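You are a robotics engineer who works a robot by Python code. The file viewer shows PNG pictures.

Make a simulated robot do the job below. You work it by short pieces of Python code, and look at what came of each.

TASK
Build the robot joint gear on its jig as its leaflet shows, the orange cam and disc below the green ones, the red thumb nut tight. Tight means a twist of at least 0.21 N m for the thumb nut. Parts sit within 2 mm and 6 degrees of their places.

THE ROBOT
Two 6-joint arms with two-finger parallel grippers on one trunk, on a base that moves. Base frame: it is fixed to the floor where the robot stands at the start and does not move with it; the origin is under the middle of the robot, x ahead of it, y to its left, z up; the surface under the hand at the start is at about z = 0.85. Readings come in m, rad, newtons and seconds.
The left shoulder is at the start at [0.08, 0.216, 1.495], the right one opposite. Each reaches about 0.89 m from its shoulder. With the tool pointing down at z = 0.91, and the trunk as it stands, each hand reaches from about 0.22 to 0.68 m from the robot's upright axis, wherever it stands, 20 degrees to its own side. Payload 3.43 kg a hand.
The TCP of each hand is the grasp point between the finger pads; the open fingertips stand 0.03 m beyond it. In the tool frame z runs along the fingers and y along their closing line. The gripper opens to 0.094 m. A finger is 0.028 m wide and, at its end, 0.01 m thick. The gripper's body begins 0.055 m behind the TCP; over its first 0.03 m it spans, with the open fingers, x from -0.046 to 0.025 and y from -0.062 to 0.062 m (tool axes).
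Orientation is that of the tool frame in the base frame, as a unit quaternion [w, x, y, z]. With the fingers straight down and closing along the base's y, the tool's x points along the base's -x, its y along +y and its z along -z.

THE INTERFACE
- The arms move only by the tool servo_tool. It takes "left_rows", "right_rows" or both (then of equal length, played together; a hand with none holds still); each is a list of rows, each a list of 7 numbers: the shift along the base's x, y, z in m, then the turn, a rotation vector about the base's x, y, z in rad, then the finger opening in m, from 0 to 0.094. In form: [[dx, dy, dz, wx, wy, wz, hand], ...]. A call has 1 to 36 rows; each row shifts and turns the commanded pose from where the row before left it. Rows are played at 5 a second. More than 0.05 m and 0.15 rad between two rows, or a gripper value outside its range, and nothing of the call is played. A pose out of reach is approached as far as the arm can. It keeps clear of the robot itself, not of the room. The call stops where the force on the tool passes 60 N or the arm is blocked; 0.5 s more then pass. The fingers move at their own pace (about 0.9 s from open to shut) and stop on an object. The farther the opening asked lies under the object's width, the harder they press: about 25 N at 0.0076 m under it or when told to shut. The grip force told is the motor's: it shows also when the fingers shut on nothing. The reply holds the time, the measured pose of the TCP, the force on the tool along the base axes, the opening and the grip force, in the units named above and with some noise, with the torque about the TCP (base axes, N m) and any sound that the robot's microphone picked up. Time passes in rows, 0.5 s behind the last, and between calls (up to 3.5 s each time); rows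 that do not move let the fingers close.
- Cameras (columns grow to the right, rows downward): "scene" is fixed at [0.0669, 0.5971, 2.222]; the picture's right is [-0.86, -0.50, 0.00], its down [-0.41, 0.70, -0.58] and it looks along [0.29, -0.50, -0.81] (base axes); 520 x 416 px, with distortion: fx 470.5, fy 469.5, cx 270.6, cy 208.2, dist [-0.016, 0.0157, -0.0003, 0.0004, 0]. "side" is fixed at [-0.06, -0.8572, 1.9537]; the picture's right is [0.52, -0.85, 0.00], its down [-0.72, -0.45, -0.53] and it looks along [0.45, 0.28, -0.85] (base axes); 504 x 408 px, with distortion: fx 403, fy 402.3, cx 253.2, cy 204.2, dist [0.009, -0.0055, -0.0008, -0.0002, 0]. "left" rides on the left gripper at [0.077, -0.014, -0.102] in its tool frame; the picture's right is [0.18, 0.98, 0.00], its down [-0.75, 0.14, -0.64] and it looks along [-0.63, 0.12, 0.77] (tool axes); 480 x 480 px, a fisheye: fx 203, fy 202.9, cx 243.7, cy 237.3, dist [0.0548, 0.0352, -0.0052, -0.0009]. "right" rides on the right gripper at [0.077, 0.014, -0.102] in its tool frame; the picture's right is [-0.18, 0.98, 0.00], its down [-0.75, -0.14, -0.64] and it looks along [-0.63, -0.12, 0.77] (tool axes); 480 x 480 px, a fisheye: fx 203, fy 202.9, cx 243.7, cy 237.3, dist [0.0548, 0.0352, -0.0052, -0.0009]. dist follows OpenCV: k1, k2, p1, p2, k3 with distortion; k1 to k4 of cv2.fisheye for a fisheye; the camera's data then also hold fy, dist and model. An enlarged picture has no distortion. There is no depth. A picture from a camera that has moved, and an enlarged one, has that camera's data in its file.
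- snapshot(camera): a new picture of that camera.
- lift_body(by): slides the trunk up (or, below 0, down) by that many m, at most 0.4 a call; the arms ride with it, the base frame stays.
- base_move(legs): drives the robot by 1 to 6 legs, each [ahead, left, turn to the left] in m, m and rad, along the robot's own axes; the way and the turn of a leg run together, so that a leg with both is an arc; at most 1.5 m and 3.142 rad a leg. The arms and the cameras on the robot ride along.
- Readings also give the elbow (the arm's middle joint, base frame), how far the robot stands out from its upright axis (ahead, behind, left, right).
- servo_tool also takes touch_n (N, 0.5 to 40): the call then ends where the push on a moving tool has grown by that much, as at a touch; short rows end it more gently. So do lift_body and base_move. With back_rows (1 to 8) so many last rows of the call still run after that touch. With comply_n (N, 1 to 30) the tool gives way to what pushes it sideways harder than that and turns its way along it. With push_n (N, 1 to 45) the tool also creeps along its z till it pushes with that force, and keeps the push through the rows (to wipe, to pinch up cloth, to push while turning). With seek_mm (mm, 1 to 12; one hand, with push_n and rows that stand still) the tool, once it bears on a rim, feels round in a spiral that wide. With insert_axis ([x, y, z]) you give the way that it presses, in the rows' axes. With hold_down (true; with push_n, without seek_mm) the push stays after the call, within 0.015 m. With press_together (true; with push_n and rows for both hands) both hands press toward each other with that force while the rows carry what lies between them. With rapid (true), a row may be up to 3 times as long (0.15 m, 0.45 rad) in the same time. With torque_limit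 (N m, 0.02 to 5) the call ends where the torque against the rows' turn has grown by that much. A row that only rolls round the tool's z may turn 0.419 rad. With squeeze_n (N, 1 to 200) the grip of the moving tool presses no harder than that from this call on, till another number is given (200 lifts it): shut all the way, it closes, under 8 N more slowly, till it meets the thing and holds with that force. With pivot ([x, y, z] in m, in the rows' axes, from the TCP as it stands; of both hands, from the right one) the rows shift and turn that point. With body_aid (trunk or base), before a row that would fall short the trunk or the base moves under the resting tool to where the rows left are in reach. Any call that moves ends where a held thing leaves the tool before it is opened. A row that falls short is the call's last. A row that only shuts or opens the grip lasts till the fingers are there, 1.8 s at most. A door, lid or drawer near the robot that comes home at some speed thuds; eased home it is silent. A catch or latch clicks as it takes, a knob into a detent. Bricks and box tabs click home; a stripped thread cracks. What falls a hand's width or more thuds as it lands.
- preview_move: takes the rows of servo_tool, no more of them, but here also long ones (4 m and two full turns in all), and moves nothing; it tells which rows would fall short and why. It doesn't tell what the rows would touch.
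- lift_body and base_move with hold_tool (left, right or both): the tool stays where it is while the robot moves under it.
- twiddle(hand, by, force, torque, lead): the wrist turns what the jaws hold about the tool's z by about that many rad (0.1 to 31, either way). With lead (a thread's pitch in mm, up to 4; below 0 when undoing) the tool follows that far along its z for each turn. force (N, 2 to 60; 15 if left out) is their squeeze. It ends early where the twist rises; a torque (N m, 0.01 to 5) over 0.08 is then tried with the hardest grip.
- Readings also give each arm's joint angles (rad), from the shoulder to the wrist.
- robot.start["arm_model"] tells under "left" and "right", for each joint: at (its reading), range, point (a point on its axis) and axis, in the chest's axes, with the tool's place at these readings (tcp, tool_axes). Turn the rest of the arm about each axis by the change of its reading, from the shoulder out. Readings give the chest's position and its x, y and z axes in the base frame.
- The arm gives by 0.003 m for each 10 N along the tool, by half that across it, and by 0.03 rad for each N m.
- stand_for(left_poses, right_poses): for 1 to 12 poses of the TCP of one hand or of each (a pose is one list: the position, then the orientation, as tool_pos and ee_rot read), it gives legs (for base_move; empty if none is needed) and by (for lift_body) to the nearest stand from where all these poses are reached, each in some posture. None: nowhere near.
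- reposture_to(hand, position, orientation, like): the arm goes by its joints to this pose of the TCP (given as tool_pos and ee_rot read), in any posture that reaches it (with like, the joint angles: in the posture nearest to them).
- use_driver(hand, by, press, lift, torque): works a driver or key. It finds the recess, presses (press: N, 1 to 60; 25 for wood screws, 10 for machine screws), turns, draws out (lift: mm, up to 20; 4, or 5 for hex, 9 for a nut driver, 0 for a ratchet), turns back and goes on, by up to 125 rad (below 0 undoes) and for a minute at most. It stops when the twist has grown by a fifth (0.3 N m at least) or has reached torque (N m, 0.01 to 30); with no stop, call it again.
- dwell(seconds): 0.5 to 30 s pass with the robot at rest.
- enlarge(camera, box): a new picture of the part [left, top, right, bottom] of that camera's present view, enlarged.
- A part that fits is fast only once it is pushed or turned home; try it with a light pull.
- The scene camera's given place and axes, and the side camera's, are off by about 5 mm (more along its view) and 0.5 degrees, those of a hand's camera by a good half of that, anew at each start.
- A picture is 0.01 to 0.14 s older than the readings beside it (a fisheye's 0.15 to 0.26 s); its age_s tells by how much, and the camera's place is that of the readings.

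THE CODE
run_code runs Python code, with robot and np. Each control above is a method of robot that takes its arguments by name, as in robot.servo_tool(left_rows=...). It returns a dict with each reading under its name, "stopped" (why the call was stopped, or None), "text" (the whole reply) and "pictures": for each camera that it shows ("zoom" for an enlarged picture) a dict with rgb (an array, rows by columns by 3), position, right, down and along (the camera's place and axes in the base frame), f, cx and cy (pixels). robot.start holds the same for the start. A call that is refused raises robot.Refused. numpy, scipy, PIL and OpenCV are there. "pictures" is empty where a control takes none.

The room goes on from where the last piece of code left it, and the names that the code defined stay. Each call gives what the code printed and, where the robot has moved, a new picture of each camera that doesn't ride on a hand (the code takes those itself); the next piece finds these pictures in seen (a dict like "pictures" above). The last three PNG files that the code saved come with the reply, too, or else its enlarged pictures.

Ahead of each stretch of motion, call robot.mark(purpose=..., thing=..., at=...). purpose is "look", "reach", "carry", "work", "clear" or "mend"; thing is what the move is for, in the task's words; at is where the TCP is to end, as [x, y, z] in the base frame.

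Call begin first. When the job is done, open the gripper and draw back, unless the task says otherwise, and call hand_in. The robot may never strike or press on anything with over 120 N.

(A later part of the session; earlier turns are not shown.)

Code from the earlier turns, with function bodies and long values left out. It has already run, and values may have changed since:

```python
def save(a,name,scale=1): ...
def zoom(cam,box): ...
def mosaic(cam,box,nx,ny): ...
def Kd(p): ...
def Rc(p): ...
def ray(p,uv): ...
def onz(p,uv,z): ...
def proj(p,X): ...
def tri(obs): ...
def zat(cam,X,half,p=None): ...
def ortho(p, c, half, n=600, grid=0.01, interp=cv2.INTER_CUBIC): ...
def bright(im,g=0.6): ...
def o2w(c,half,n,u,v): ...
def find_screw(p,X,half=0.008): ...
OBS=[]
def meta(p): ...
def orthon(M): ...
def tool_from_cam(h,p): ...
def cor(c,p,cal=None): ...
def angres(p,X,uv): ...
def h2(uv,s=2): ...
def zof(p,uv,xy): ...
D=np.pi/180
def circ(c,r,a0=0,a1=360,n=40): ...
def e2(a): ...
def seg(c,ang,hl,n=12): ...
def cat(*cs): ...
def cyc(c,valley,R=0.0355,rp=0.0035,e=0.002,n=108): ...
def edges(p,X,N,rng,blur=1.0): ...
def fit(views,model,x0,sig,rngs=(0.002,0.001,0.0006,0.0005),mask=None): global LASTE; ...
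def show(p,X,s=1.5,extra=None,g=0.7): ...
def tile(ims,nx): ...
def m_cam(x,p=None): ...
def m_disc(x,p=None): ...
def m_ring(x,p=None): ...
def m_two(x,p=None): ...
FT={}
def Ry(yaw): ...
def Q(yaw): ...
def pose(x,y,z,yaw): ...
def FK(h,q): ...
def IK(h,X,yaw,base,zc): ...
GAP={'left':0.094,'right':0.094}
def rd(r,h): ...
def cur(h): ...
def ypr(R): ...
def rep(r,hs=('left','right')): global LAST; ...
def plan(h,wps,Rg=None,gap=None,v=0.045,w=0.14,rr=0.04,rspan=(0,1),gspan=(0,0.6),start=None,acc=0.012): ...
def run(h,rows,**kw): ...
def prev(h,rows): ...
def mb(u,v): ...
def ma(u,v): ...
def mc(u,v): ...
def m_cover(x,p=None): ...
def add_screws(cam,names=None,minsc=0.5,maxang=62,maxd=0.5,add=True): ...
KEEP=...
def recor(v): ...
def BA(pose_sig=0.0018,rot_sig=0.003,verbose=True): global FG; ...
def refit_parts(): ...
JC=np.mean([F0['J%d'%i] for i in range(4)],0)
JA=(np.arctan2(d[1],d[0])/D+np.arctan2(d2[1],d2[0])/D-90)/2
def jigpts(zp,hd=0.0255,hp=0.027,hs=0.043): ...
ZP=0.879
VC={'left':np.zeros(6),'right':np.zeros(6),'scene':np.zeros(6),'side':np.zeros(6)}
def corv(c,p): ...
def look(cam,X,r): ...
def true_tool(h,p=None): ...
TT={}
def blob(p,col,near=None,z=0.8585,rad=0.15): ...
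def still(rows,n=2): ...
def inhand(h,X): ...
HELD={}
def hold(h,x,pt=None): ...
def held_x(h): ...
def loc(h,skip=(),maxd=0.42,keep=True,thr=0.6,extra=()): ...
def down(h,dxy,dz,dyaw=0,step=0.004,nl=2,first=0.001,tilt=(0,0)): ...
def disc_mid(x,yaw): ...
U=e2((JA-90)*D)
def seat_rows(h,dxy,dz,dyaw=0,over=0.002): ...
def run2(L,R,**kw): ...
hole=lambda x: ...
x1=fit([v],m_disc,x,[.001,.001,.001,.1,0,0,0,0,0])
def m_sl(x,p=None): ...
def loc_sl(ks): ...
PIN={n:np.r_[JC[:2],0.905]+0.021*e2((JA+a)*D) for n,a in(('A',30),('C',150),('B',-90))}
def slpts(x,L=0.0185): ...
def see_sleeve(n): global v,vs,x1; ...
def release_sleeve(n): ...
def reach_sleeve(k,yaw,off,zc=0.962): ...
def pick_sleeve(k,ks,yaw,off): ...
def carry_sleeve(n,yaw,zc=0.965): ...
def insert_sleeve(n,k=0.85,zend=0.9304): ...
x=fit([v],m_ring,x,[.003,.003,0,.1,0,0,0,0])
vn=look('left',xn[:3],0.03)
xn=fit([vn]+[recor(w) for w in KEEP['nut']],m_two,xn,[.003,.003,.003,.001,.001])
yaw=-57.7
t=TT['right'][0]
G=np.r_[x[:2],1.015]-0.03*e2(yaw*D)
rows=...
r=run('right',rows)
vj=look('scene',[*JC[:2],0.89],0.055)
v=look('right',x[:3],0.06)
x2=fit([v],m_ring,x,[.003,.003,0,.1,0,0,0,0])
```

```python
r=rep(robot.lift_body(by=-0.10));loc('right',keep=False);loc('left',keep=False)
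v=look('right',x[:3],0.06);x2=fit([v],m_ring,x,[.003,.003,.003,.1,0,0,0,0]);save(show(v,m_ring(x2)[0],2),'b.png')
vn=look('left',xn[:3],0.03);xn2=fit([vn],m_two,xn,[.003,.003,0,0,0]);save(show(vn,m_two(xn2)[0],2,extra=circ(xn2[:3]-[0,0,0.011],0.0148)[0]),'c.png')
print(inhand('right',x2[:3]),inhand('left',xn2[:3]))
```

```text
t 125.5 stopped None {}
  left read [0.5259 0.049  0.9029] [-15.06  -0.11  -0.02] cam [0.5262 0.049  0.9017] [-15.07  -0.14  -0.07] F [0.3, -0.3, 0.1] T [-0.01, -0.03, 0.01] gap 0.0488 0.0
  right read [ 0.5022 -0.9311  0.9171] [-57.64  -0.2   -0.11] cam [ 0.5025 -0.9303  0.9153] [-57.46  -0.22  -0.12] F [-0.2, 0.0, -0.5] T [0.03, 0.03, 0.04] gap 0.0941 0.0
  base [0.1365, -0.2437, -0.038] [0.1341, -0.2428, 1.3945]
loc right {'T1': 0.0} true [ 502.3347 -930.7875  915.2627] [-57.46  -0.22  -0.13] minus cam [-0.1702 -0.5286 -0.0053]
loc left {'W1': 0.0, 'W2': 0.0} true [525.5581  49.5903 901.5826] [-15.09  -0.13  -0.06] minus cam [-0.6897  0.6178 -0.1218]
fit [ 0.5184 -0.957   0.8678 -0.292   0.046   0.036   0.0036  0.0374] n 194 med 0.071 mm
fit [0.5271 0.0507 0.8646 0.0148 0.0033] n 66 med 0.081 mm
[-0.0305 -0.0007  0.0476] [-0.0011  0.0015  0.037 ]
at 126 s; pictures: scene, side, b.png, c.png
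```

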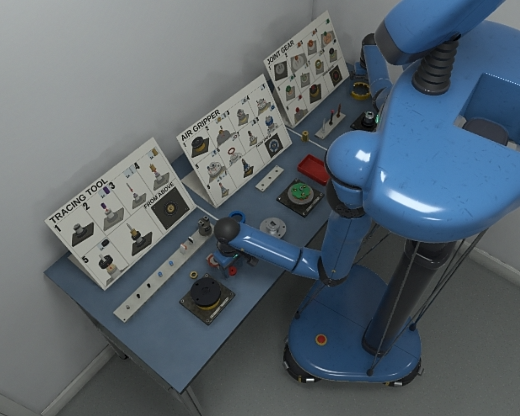

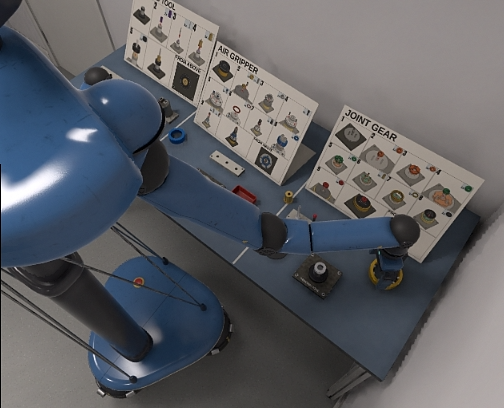

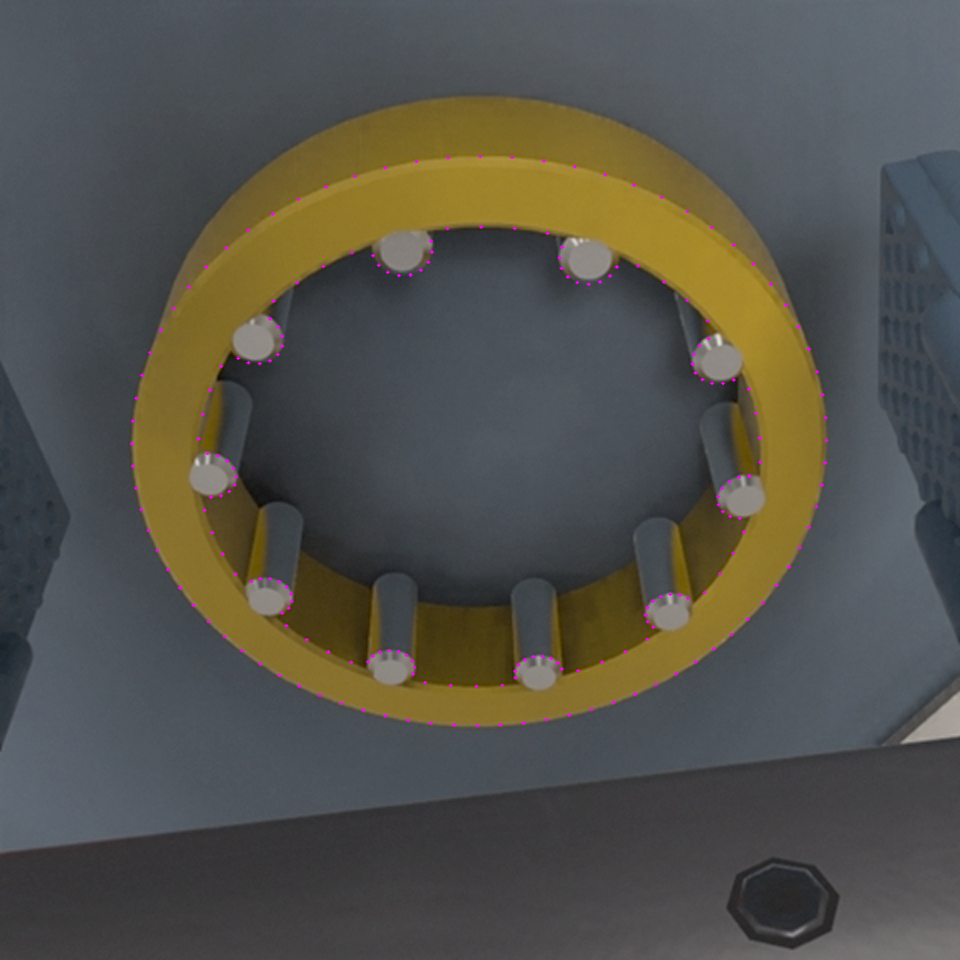

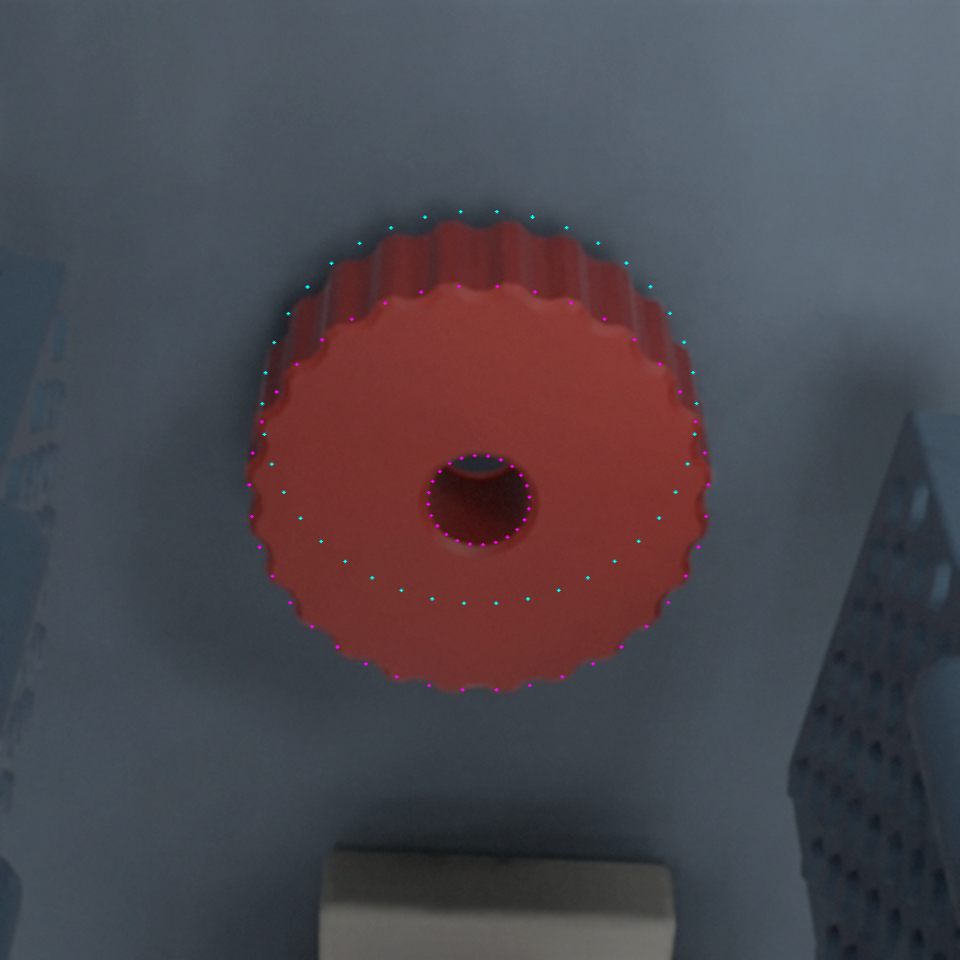

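```python
x=x2;xn=xn2;yaw=ypr(TT['right'][1])[0]
G=x[:3]+[0,0,0.018];G0=G-0.030*e2(yaw*D)
Rr=still(plan('right',[G0+[0,0,0.002],G],None,start=TT['right'],v=0.01,acc=0.004,rr=0.008),2)
Gn=np.r_[xn[:2],0.8848]
Lr=plan('left',[Gn+[0,0,0.006],Gn],None,start=TT['left'],v=0.006,acc=0.003)
r=run2(Lr,Rr);loc('right',keep=False);loc('left',keep=False)
v=look('right',x[:3],0.06);x2=fit([v],m_ring,x,[.003,.003,.003,.1,0,0,0,0]);save(show(v,m_ring(x2)[0],2),'b.png')
vn=look('left',xn[:3],0.03);xn2=fit([vn],m_two,xn,[.003,.003,0,0,0]);save(show(vn,m_two(xn2)[0],1.5),'c.png')
print(inhand('right',x2[:3]),inhand('left',xn2[:3]))
```

```text
10 every row is in reach
t 127.6 stopped None {'left_mean force': [-0.04, -0.17, 0.48], 'right_mean force': [-0.31, -0.12, 0.02], "left joints allow a turn about the tool's z of": [2.443, -3.491], "right joints allow a turn about the tool's z of": [2.967, -2.967]}
  left read [0.5305 0.05   0.8843] [-15.06  -0.11  -0.02] cam [0.5291 0.0506 0.8841] [-15.13  -0.16   0.02] F [0.0, 0.4, 0.1] T [0.0, 0.02, 0.01] gap 0.0488 0.1
  right read [ 0.5189 -0.9573  0.8864] [-57.64  -0.16   0.05] cam [ 0.5195 -0.9564  0.8848] [-57.47  -0.26  -0.02] F [-0.1, 0.4, 0.0] T [-0.02, 0.01, 0.0] gap 0.0941 0.1
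  base [0.1365, -0.2437, -0.038] [0.1344, -0.2429, 1.3944]
loc right {} true [ 519.471  -956.3776  884.7583] [-57.47  -0.26  -0.02] minus cam [0. 0. 0.]
loc left {'W1': 0.0, 'W2': 0.0} true [527.9427  50.573  883.9084] [-15.09  -0.14   0.01] minus cam [-1.1269  0.0221 -0.2077]
fit [ 0.5193 -0.9563  0.8676 -0.292   0.046   0.036   0.0036  0.0374] n 202 med 0.071 mm
fit [0.527  0.0508 0.8646 0.0148 0.0033] n 65 med 0.093 mm
[ 0.0002 -0.0001  0.0171] [0.001  0.     0.0193]
at 128 s; pictures: scene, side, b.png, c.png
```

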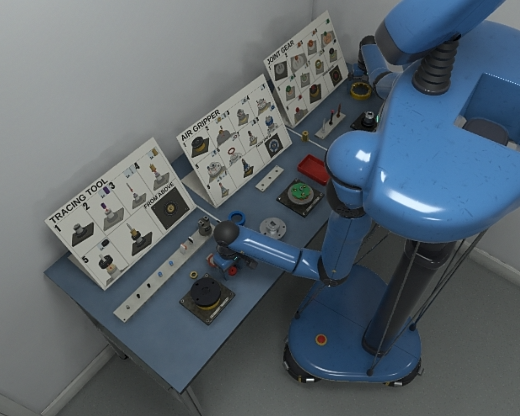

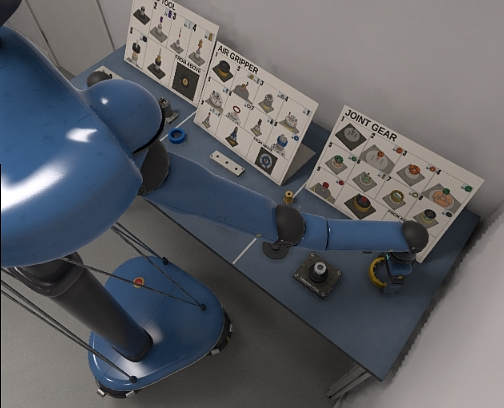

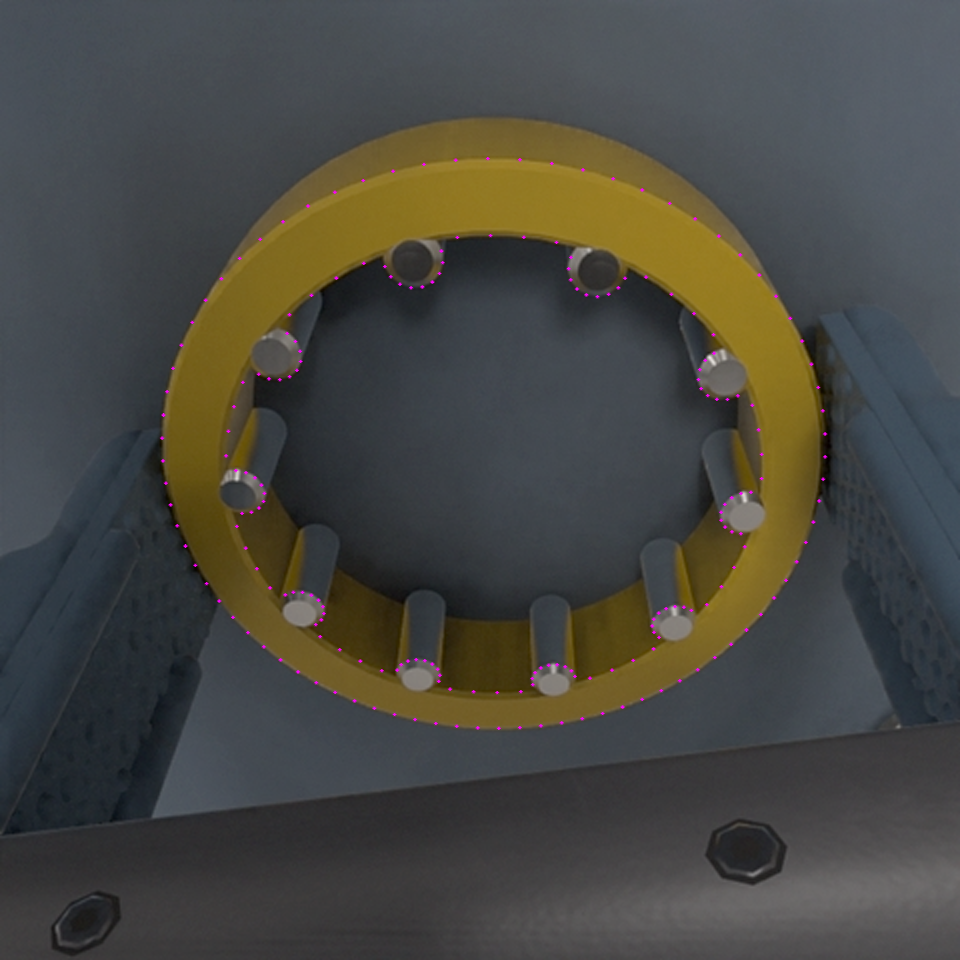

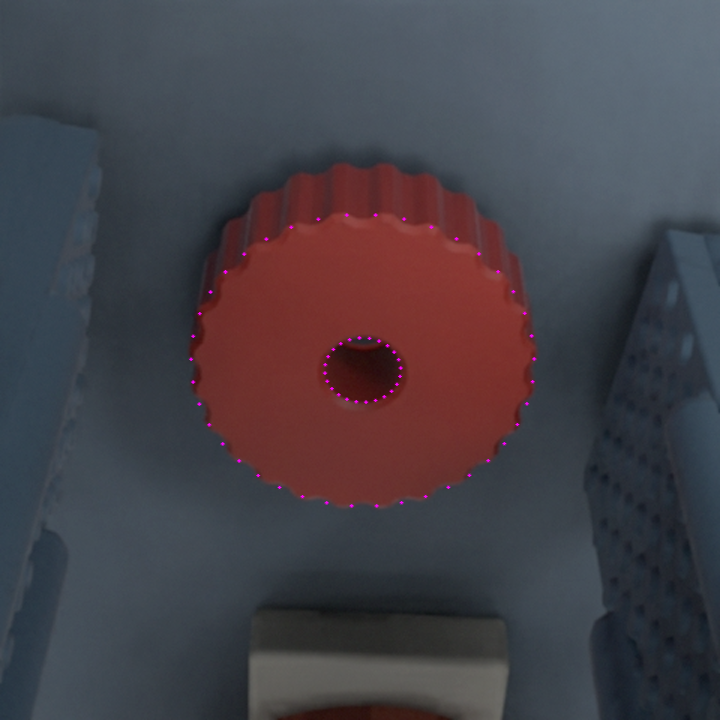

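```python
d=TT['left'][1].apply([0.0007,0,0])
r=rep(robot.servo_tool(left_rows=[[*map(float,d),0,0,0,0.048]]+[[0,0,0,0,0,0,0.048]]*2,right_rows=[[0,0,0,0,0,0,0.08]]*3));GAP['right']=0.08
loc('left',keep=False);vn=look('left',xn[:3],0.03);xn2=fit([vn],m_two,xn,[.003,.003,0,0,0]);c=inhand('left',xn2[:3]);print(c*1000)
if abs(c[0])<0.0005:
    robot.mark(purpose='reach',thing='red thumb nut',at=[*map(float,TT['left'][0])])
    r=run('left',[[0,0,0,0,0,0,0.02]]*2);loc('left',keep=False);vn=look('left',xn[:3],0.03);xn2=fit([vn],m_two,xn,[.003,.003,0,0,0]);print(inhand('left',xn2[:3])*1000)
save(show(vn,m_two(xn2)[0],1.5),'c.png')
loc('right',keep=False);v=look('right',x[:3],0.06);x=fit([v],m_ring,x2,[.003,.003,.003,.1,0,0.001,0.001,0.001]);save(show(v,m_ring(x)[0],2),'b.png');hold('right',x)
```

```text
t 128.8 stopped None {'left_mean force': [0.0, -0.12, -0.12], 'right_mean force': [0.1, 0.14, 0.03], "left joints allow a turn about the tool's z of": [2.443, -3.491], "right joints allow a turn about the tool's z of": [2.967, -2.967]}
  left read [0.5278 0.0508 0.885 ] [-15.06  -0.11  -0.02] cam [0.5272 0.049  0.8855] [-15.14  -0.18   0.03] F [0.8, 0.0, -0.2] T [-0.02, -0.03, 0.02] gap 0.0488 0.0
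  right read [ 0.5191 -0.9574  0.8859] [-57.64  -0.1   -0.06] cam [ 0.5196 -0.9565  0.8843] [-57.47  -0.24  -0.01] F [0.5, 0.2, -0.2] T [-0.02, 0.05, -0.03] gap 0.091 25.1
  base [0.1365, -0.2437, -0.038] [0.1344, -0.243, 1.3944]
loc left {'W1': 0.0, 'W2': 0.0} true [526.6249  50.7962 884.7317] [-15.11  -0.17   0.01] minus cam [-0.5837  1.8363 -0.8137]
fit [0.5271 0.0508 0.8646 0.0148 0.0033] n 66 med 0.116 mm
[-0.3546  0.1047 20.1084]
t 129.8 stopped None {'left_mean force': [0.12, -0.2, -0.1], 'right_mean force': [-0.09, 0.21, 0.2], "left joints allow a turn about the tool's z of": [2.443, -3.491]}
  left read [0.5281 0.0507 0.8847] [-15.06  -0.11  -0.02] cam [0.5275 0.0489 0.8853] [-15.14  -0.17   0.04] F [-0.5, -0.8, -0.1] T [-0.02, -0.02, 0.0] gap 0.0289 20.9
  base [0.1365, -0.2437, -0.038] [0.1344, -0.243, 1.3944]
loc left {'W0': 0.0, 'W1': 0.0, 'W2': 0.0} true [526.9336  50.7755 884.1477] [-15.09  -0.13   0.08] minus cam [-0.561   1.9032 -1.1862]
fit [0.5269 0.0507 0.8646 0.0148 0.0033] n 55 med 0.069 mm
[ 0.0856 -0.0886 19.523 ]
loc right {} true [ 519.6182 -956.4646  884.3335] [-57.47  -0.23  -0.01] minus cam [ 0. -0. -0.]
fit [ 0.5196 -0.9564  0.8679 -0.2925  0.046   0.0359  0.0036  0.0374] n 201 med 0.067 mm
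{'c': array([ 0.0001, -0.0001,  0.0165]), 'p': array([ 0.0001, -0.0001,  0.0165]), 'a': np.float64(40.71017182724212), 'x': array([ 0.5196, -0.9564,  0.8679, -0.2925,  0.046 ,  0.0359,  0.0036,  0.0374])}
at 130 s; pictures: scene, side, c.png, b.png
```

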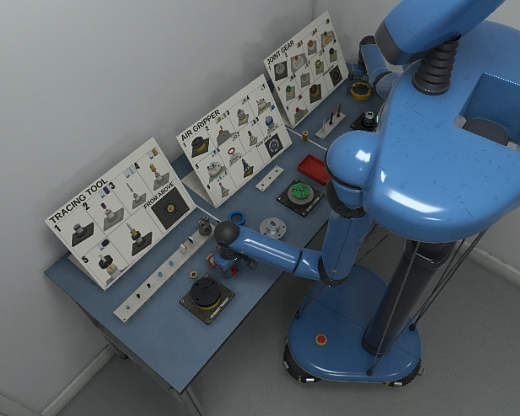

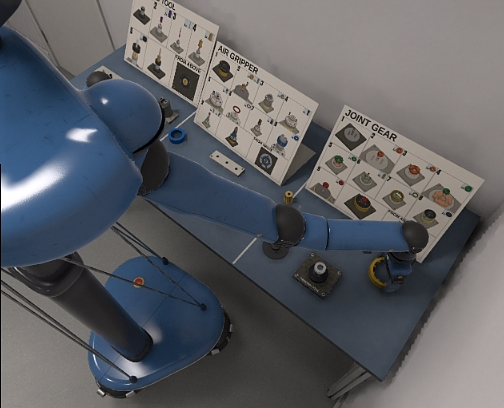

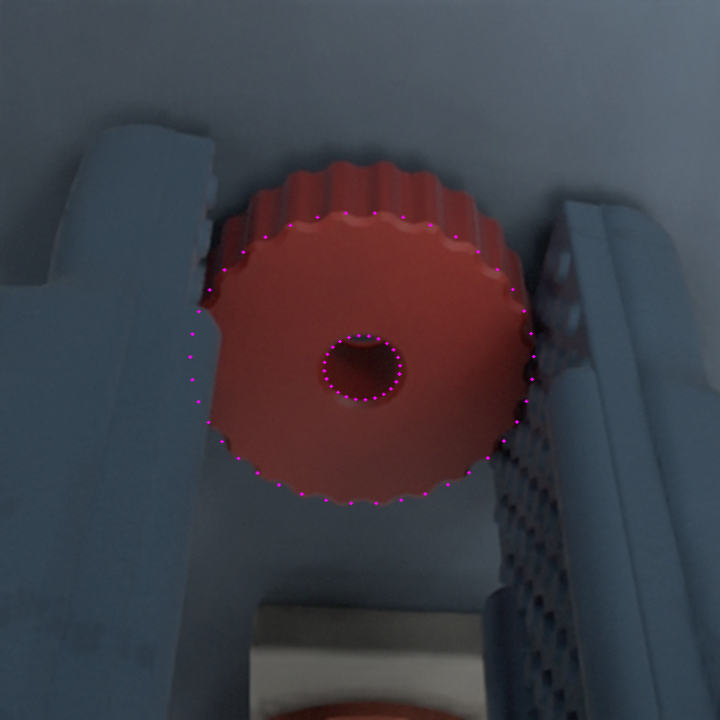

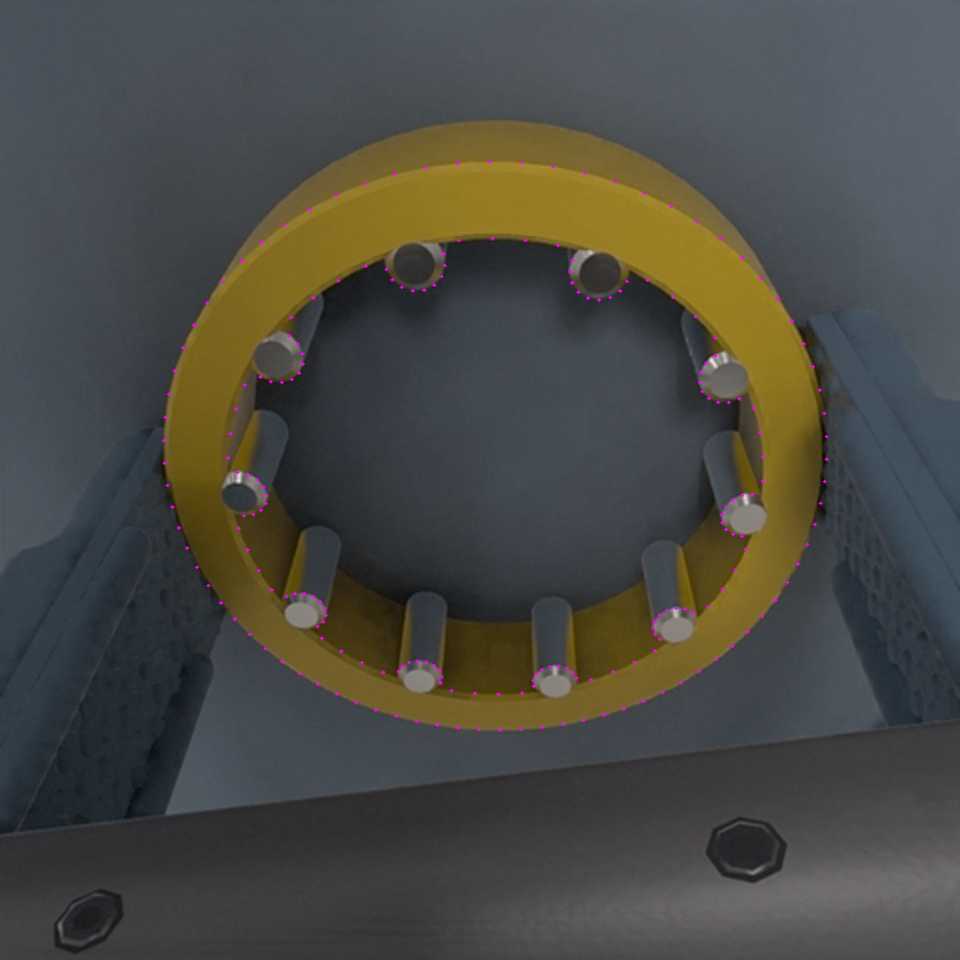

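```python
hold('left',xn2)
vj=look('scene',[*JC[:2],0.89],0.05)
xg=fit([vj],m_disc,[*(JC-0.002*U)[:2],ZP+0.0194,(JA+30)*D,0.0034,0.0112,0.0067,0.021,20*D],[.001,.001,0,.05,0,0,0,0,0],rngs=(.001,.0006));print('green',(xg[:3]-JC+0.002*U)*1000,xg[3]/D-JA-30)
robot.mark(purpose='carry',thing='yellow ring',at=[*map(float,JC[:2]),0.915])
r=rep(robot.lift_body(by=0.10));assert r['right_finger_gap']>0.089 and r['left_finger_gap']>0.027
VC['right']=np.zeros(6);t,R=true_tool('right')
yaw=JA-90+108-HELD['right']['a'];G=np.r_[JC[:2],0.9045+0.0194+0.0165];print(yaw,G)
rows=still(plan('right',[[0.465,-0.75,1.005],[0.505,-0.50,0.995],G+[0,0,0.045],G],yaw,start=(t,Ry(-57.5)),rr=0.03,rspan=(0.05,0.85),v=0.04,acc=0.011),2)
if 'every row' in prev('right',rows):
    r=run('right',rows);loc('right');x=held_x('right');print('pred',(x[:3]-JC)*1000,x[3]/D-JA-18)
    v=look('right',x[:3],0.06);vs=[look(c,x[:3],0.06) for c in('scene','side')]
    x1=fit([v]+vs,m_ring,x,[.001,.001,.001,.1,0,0,0,0],rngs=(.001,.0006,.0005));print('off',(x1[:3]-JC)*1000,x1[3]/D-JA-18)
    save(show(v,m_ring(x1)[0],2,extra=m_disc(xg)[0]),'a.png');save(tile([show(w,m_ring(x1)[0],1.6) for w in vs],2),'b.png')
```

```text
{'c': array([ 0.0001, -0.0001,  0.0195]), 'p': array([ 0.0001, -0.0001,  0.0195]), 'a': np.float64(15.9392612230878), 'x': array([0.5269, 0.0507, 0.8646, 0.0148, 0.0033])}
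fit [ 0.477  -0.3251  0.8984  0.3697  0.0034  0.0112  0.0067  0.021   0.3491] n 201 med 0.079 mm
green [ 0.0505 -0.1223 36.3535] -1.0533903482548794
t 131.6 stopped None {}
  left read [0.5273 0.051  0.9826] [-15.06  -0.11  -0.02] cam [0.5265 0.0502 0.9842] [-15.03  -0.02   0.01] F [0.2, -0.3, 0.0] T [0.04, -0.01, -0.01] gap 0.0289 21.2
  right read [ 0.5199 -0.957   0.9837] [-57.49  -0.26  -0.01] cam [ 0.5198 -0.9559  0.9831] [-57.51  -0.2    0.01] F [-0.4, 0.0, -1.7] T [0.0, -0.01, 0.0] gap 0.091 24.4
  base [0.1365, -0.2437, -0.038] [0.135, -0.2441, 1.4956]
-30.475044243110034 [ 0.4767 -0.3269  0.9404]
23 rows: every row is in reach
t 136.3 stopped None {'left_mean force': [-0.21, 0.02, -0.14], 'right_mean force': [0.29, -0.01, -1.16], "right joints allow a turn about the tool's z of": [1.92, -3.84]}
  right read [ 0.4749 -0.3265  0.9416] [-30.27  -0.03   0.11] cam [ 0.4753 -0.3262  0.9415] [-30.24   0.06   0.05] F [-0.2, 0.2, -1.0] T [0.0, -0.01, 0.02] gap 0.091 24.8
  base [0.1365, -0.2437, -0.038] [0.1346, -0.2424, 1.4951]
loc right {'J0': 0.08, 'J1': 0.19, 'J2': 0.06} true [ 470.7843 -324.622   943.3261] [-30.71  -2.59  -1.98] minus cam [-4.4806  1.5707  1.8286]
pred [-5.3013  1.7241 64.8346] -0.23726974128367218
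fit [ 0.471  -0.325   0.9267  0.1792  0.046   0.0359  0.0036  0.0374] n 204 med 0.150 mm
off [-5.6926  1.9764 64.6351] 0.031474552003405876
at 136 s; pictures: scene, side, a.png, b.png
```

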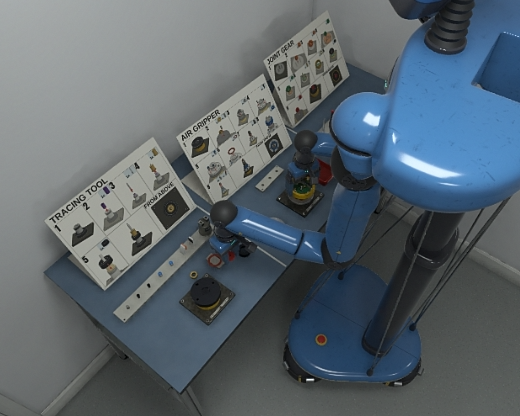

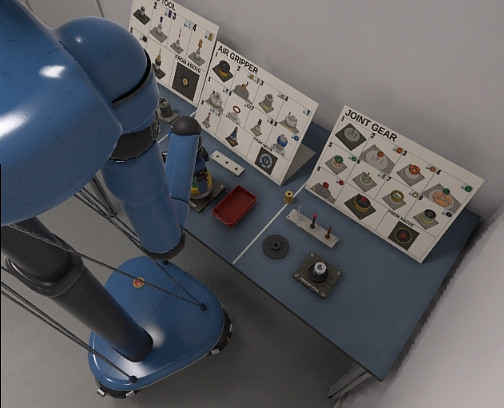

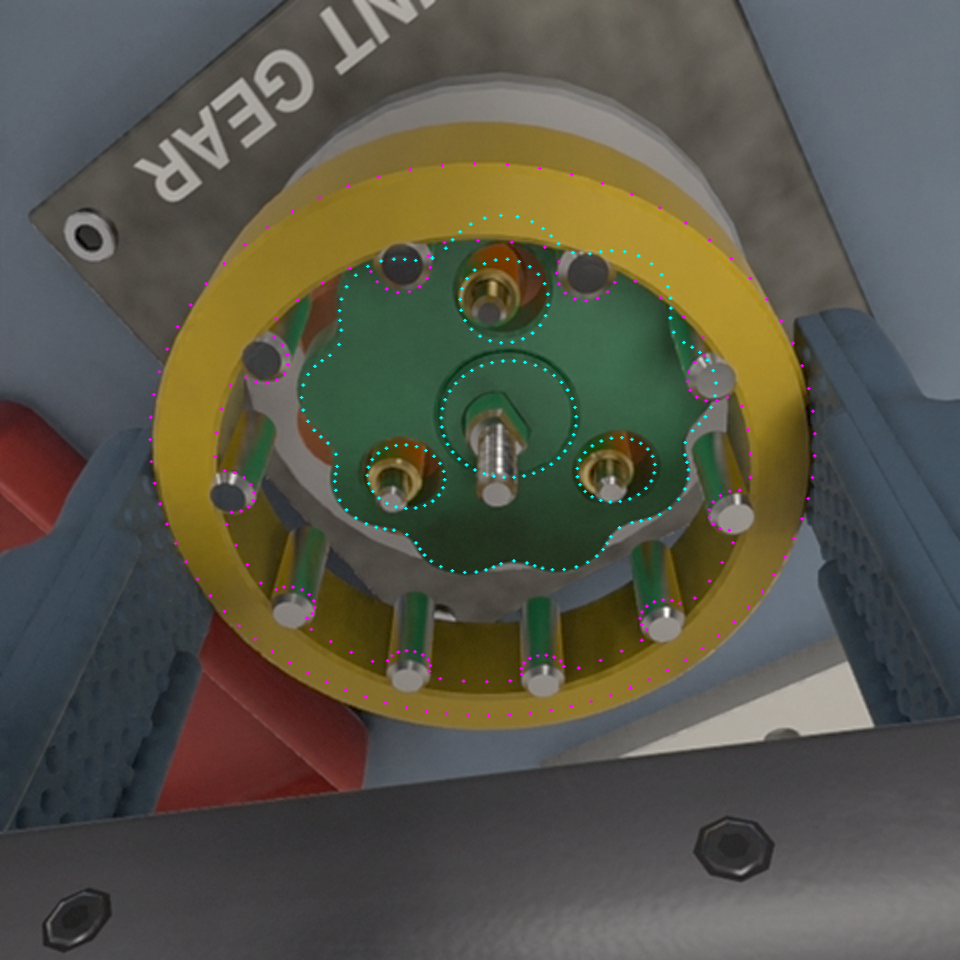

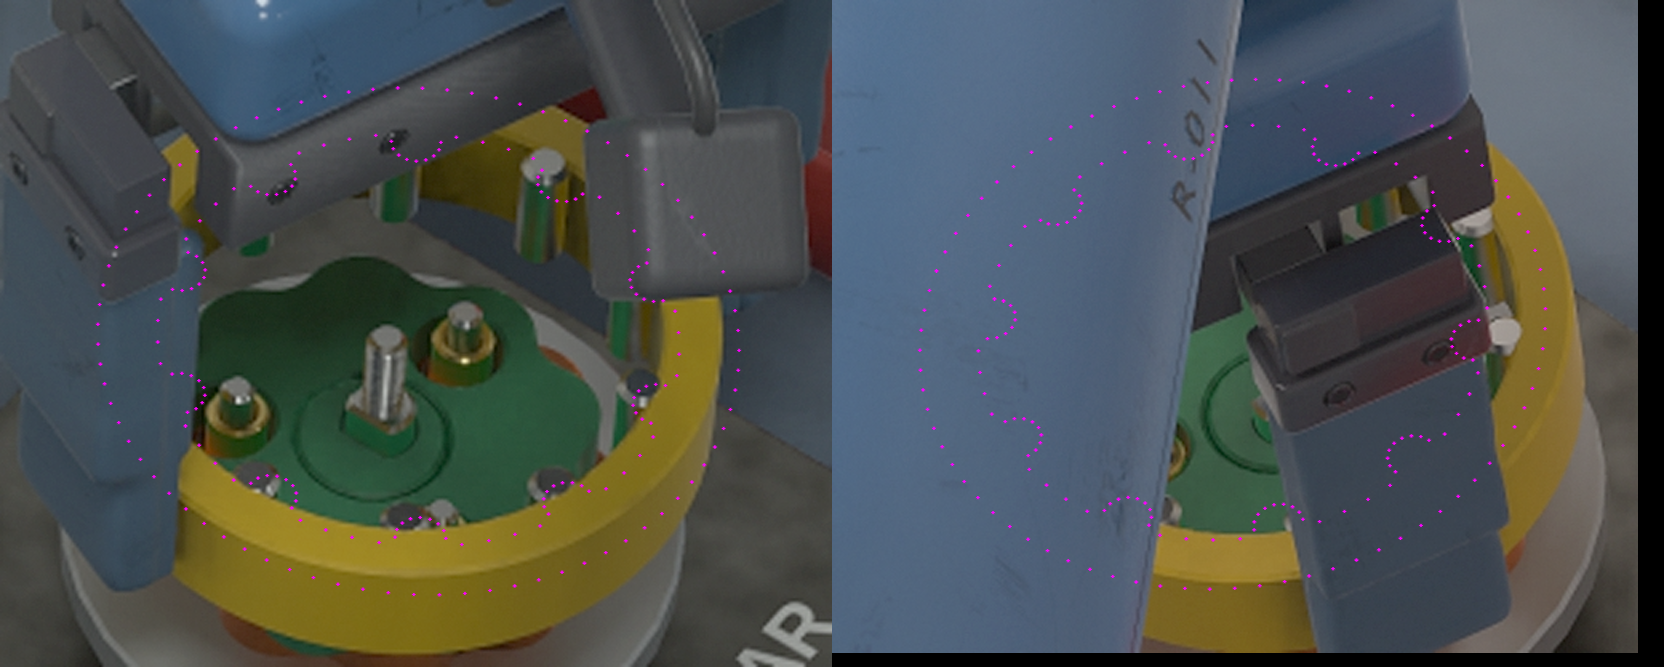

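```python
del OBS[-3:]
loc('right',skip=('J0','J3'),keep=False);x=held_x('right');print('pred',(x[:3]-JC)*1000,x[3]/D-JA-18)
v=look('right',x[:3],0.06);vs=[look(c,x[:3],0.06) for c in('scene','side')]
x1=fit([v]+vs,m_ring,x,[.001,.001,.001,.1,0,0,0,0],rngs=(.0012,.0008,.0005));print('off',(x1[:3]-JC)*1000,x1[3]/D-JA-18)
xg2=fit([v],m_disc,xg,[.001,.001,0,.05,0,0,0,0,0],rngs=(.001,.0006));print('green in hand cam',(xg2[:3]-JC+0.002*U)*1000,xg2[3]/D-JA-30)
save(show(v,m_ring(x1)[0],2,extra=m_disc(xg)[0]),'a.png');save(tile([show(w,m_ring(x1)[0],1.6) for w in vs],2),'b.png')
def m_ob(x,p=None):
    X,N=cyc(x[:3],x[3],rp=0.0034,n=216);k=(N@e2(114*D)>0.25)&((X-x[:3])@e2(114*D)>0);return X[k],N[k]
xo=fit([vj],m_ob,[*(JC+0.002*U)[:2],ZP+0.0005,(JA+30)*D],[.0005,.0005,.0005,.05],rngs=(.001,.0006));print('orange',(xo[:3]-JC-0.002*U)*1000,xo[3]/D-JA-30)
save(show(vj,m_ob(xo)[0],2,extra=m_disc(xg)[0]),'c.png')
```

```text
loc right {'J1': 0.01, 'J2': 0.01} true [ 474.5118 -327.2752  941.8587] [-30.42   0.07   0.03] minus cam [-0.7531 -1.0826  0.3611]
pred [-2.3405 -0.353  63.3463] 0.05974569143366537
fit [ 0.4745 -0.3274  0.9251  0.1812  0.046   0.0359  0.0036  0.0374] n 373 med 0.131 mm
off [-2.1543 -0.5158 63.0804] 0.1488254679430412
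fit [ 0.4766 -0.3248  0.8984  0.372   0.0034  0.0112  0.0067  0.021   0.3491] n 170 med 0.157 mm
green in hand cam [-0.3444  0.1803 36.3535] -0.9190417977900758
Traceback (most recent call last):
  File "code65", line 10, in <module>
    xo=fit([vj],m_ob,[*(JC+0.002*U)[:2],ZP+0.0005,(JA+30)*D],[.0005,.0005,.0005,.05],rngs=(.001,.0006));print('orange',(xo[:3]-JC-0.002*U)*1000,xo[3]/D-JA-30)
  File "code13", line 43, in fit
    s=least_squares(f,x[fr],loss='cauchy',f_scale=max(1,rng/0.0005),x_scale=np.minimum(sig[fr],0.01));x[fr]=s.x
  File "code13", line 40, in f
    X,N=model(xx,p);o=p['position'];Y=o+v*((X[:,2]-o[2])/v[:,2])[:,None]
                                           ~~~~~~~~~~~~~^~~~~~~
ValueError: operands could not be broadcast together with shapes (84,) (83,)
at 136 s; pictures: a.png, b.png
```

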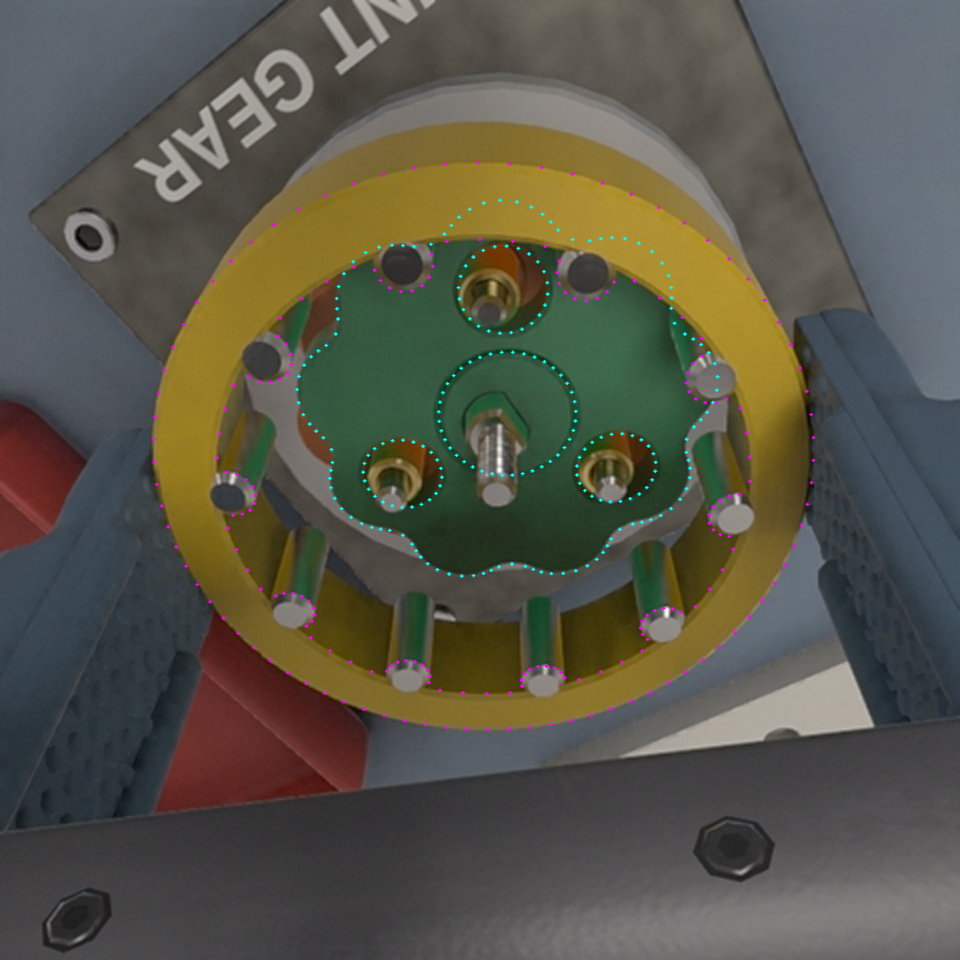

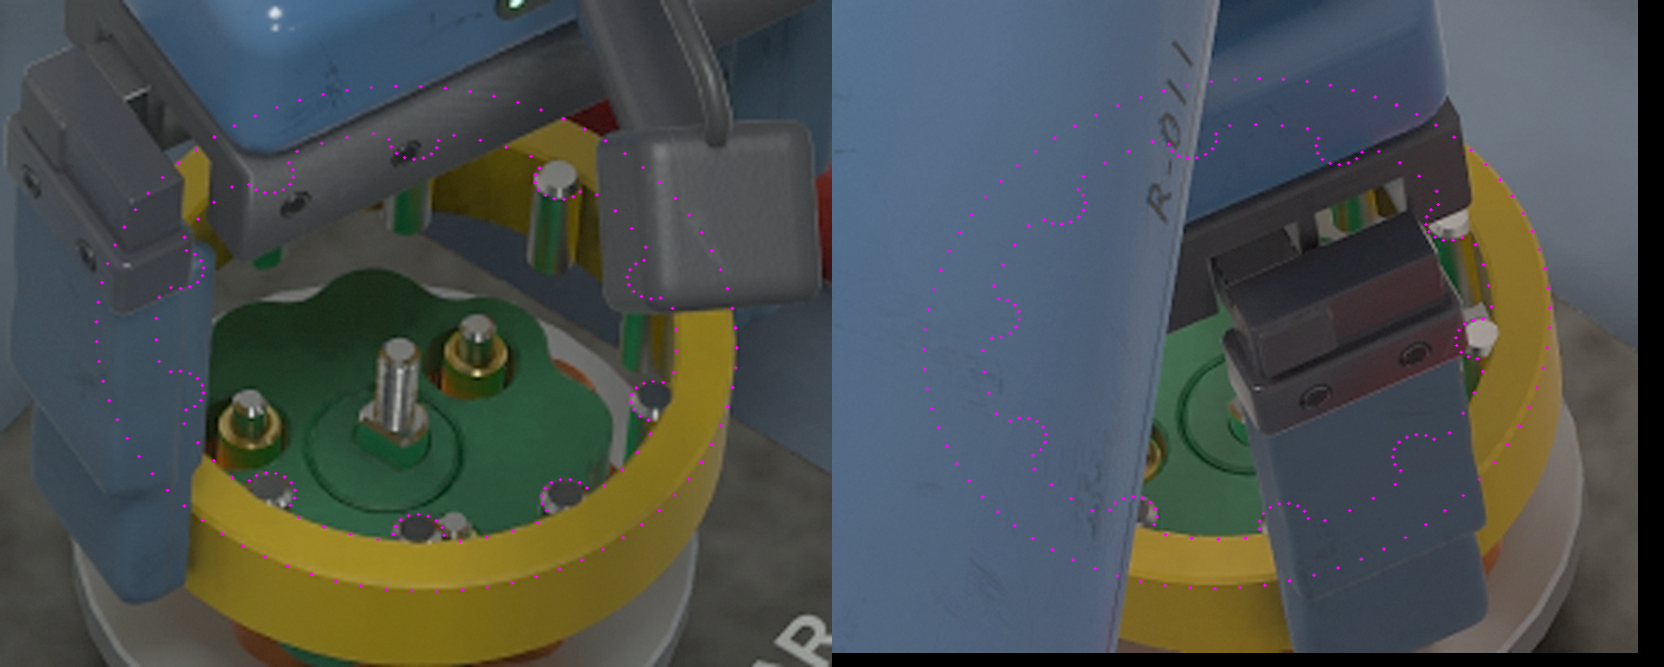

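```python
X_,N_=cyc([0,0,0],(JA+30)*D,rp=0.0034,n=216);KO=(N_@e2(114*D)>0.25)&(X_@e2(114*D)>0)
def m_ob(x,p=None):
    X,N=cyc(x[:3],x[3],rp=0.0034,n=216);return X[KO],N[KO]
xo=fit([vj],m_ob,[*(JC+0.002*U)[:2],ZP+0.0005,(JA+30)*D],[.0005,.0005,.0005,.05],rngs=(.001,.0006));print('orange',(xo[:3]-JC-0.002*U)*1000,xo[3]/D-JA-30)
save(show(vj,m_ob(xo)[0],1.5,extra=m_disc(xg)[0]),'c.png')
RA=0.9*((xo[3]+xg[3])/2/D-JA-30);print('ring angle',RA)
def see_ring():
    global x1
    loc('right',skip=('J0','J3'),keep=False);x=held_x('right');print('pred',(x[:3]-JC)*1000,x[3]/D-JA-18)
    v=look('right',x[:3],0.06);vs=[look(c,x[:3],0.06) for c in('scene','side')]
    x1=fit([v]+vs,m_ring,x,[.001,.001,.001,.1,0,0,0,0],rngs=(.0012,.0008,.0005));print('off',(x1[:3]-JC)[:2]*1000,'height',x1[2]-ZP,x1[3]/D-JA-18)
    xg2=fit([v],m_disc,xg,[.001,.001,0,.05,0,0,0,0,0],rngs=(.001,.0006));print('green in hand cam',(xg2[:3]-JC+0.002*U)*1000,xg2[3]/D-JA-30)
    save(show(v,m_ring(x1)[0],2),'a.png');save(tile([show(w,m_ring(x1)[0],1.6) for w in vs],2),'b.png')
if abs(RA)<1.5:
    r=run('right',still(down('right',(0.0017,0.0005),x1[2]-0.0194-0.9012,RA-(x1[3]/D-JA-18),step=0.0015),2),touch_n=6);see_ring()
```

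```text
fit [ 0.4766 -0.3293  0.8796  0.3793] n 72 med 0.034 mm
orange [ 0.1383 -0.3731 17.5967] -0.5008840352850257
ring angle -0.6994234725929573
t 137.7 stopped None {'left_mean force': [0.0, 0.02, 0.15], 'right_mean force': [0.03, 0.15, -1.08], "right joints allow a turn about the tool's z of": [1.92, -4.014]}
  right read [ 0.4785 -0.3278  0.9387] [-31.1    0.08   0.14] cam [ 0.4774 -0.3279  0.936 ] [-31.17   0.05   0.15] F [-0.3, 0.0, -1.5] T [-0.01, -0.01, 0.0] gap 0.091 24.6
  base [0.1365, -0.2437, -0.038] [0.1347, -0.2426, 1.4951]
loc right {'J1': 0.0, 'J2': 0.0} true [ 477.3225 -327.2899  938.1425] [-31.23   0.05   0.15] minus cam [-0.1195  0.5676  2.1367]
pred [ 0.4769 -0.3305 59.6301] -0.7561298700108736
fit [ 0.4774 -0.3275  0.9213  0.1666  0.046   0.0359  0.0036  0.0374] n 396 med 0.128 mm
off [ 0.7154 -0.52  ] height 0.04233547448441333 -0.6884151384704289
fit [ 0.4767 -0.3249  0.8984  0.3703  0.0034  0.0112  0.0067  0.021   0.3491] n 162 med 0.132 mm
green in hand cam [-0.2883  0.032  36.3535] -1.0200928533703149
at 138 s; pictures: scene, side, c.png, a.png, b.png
```

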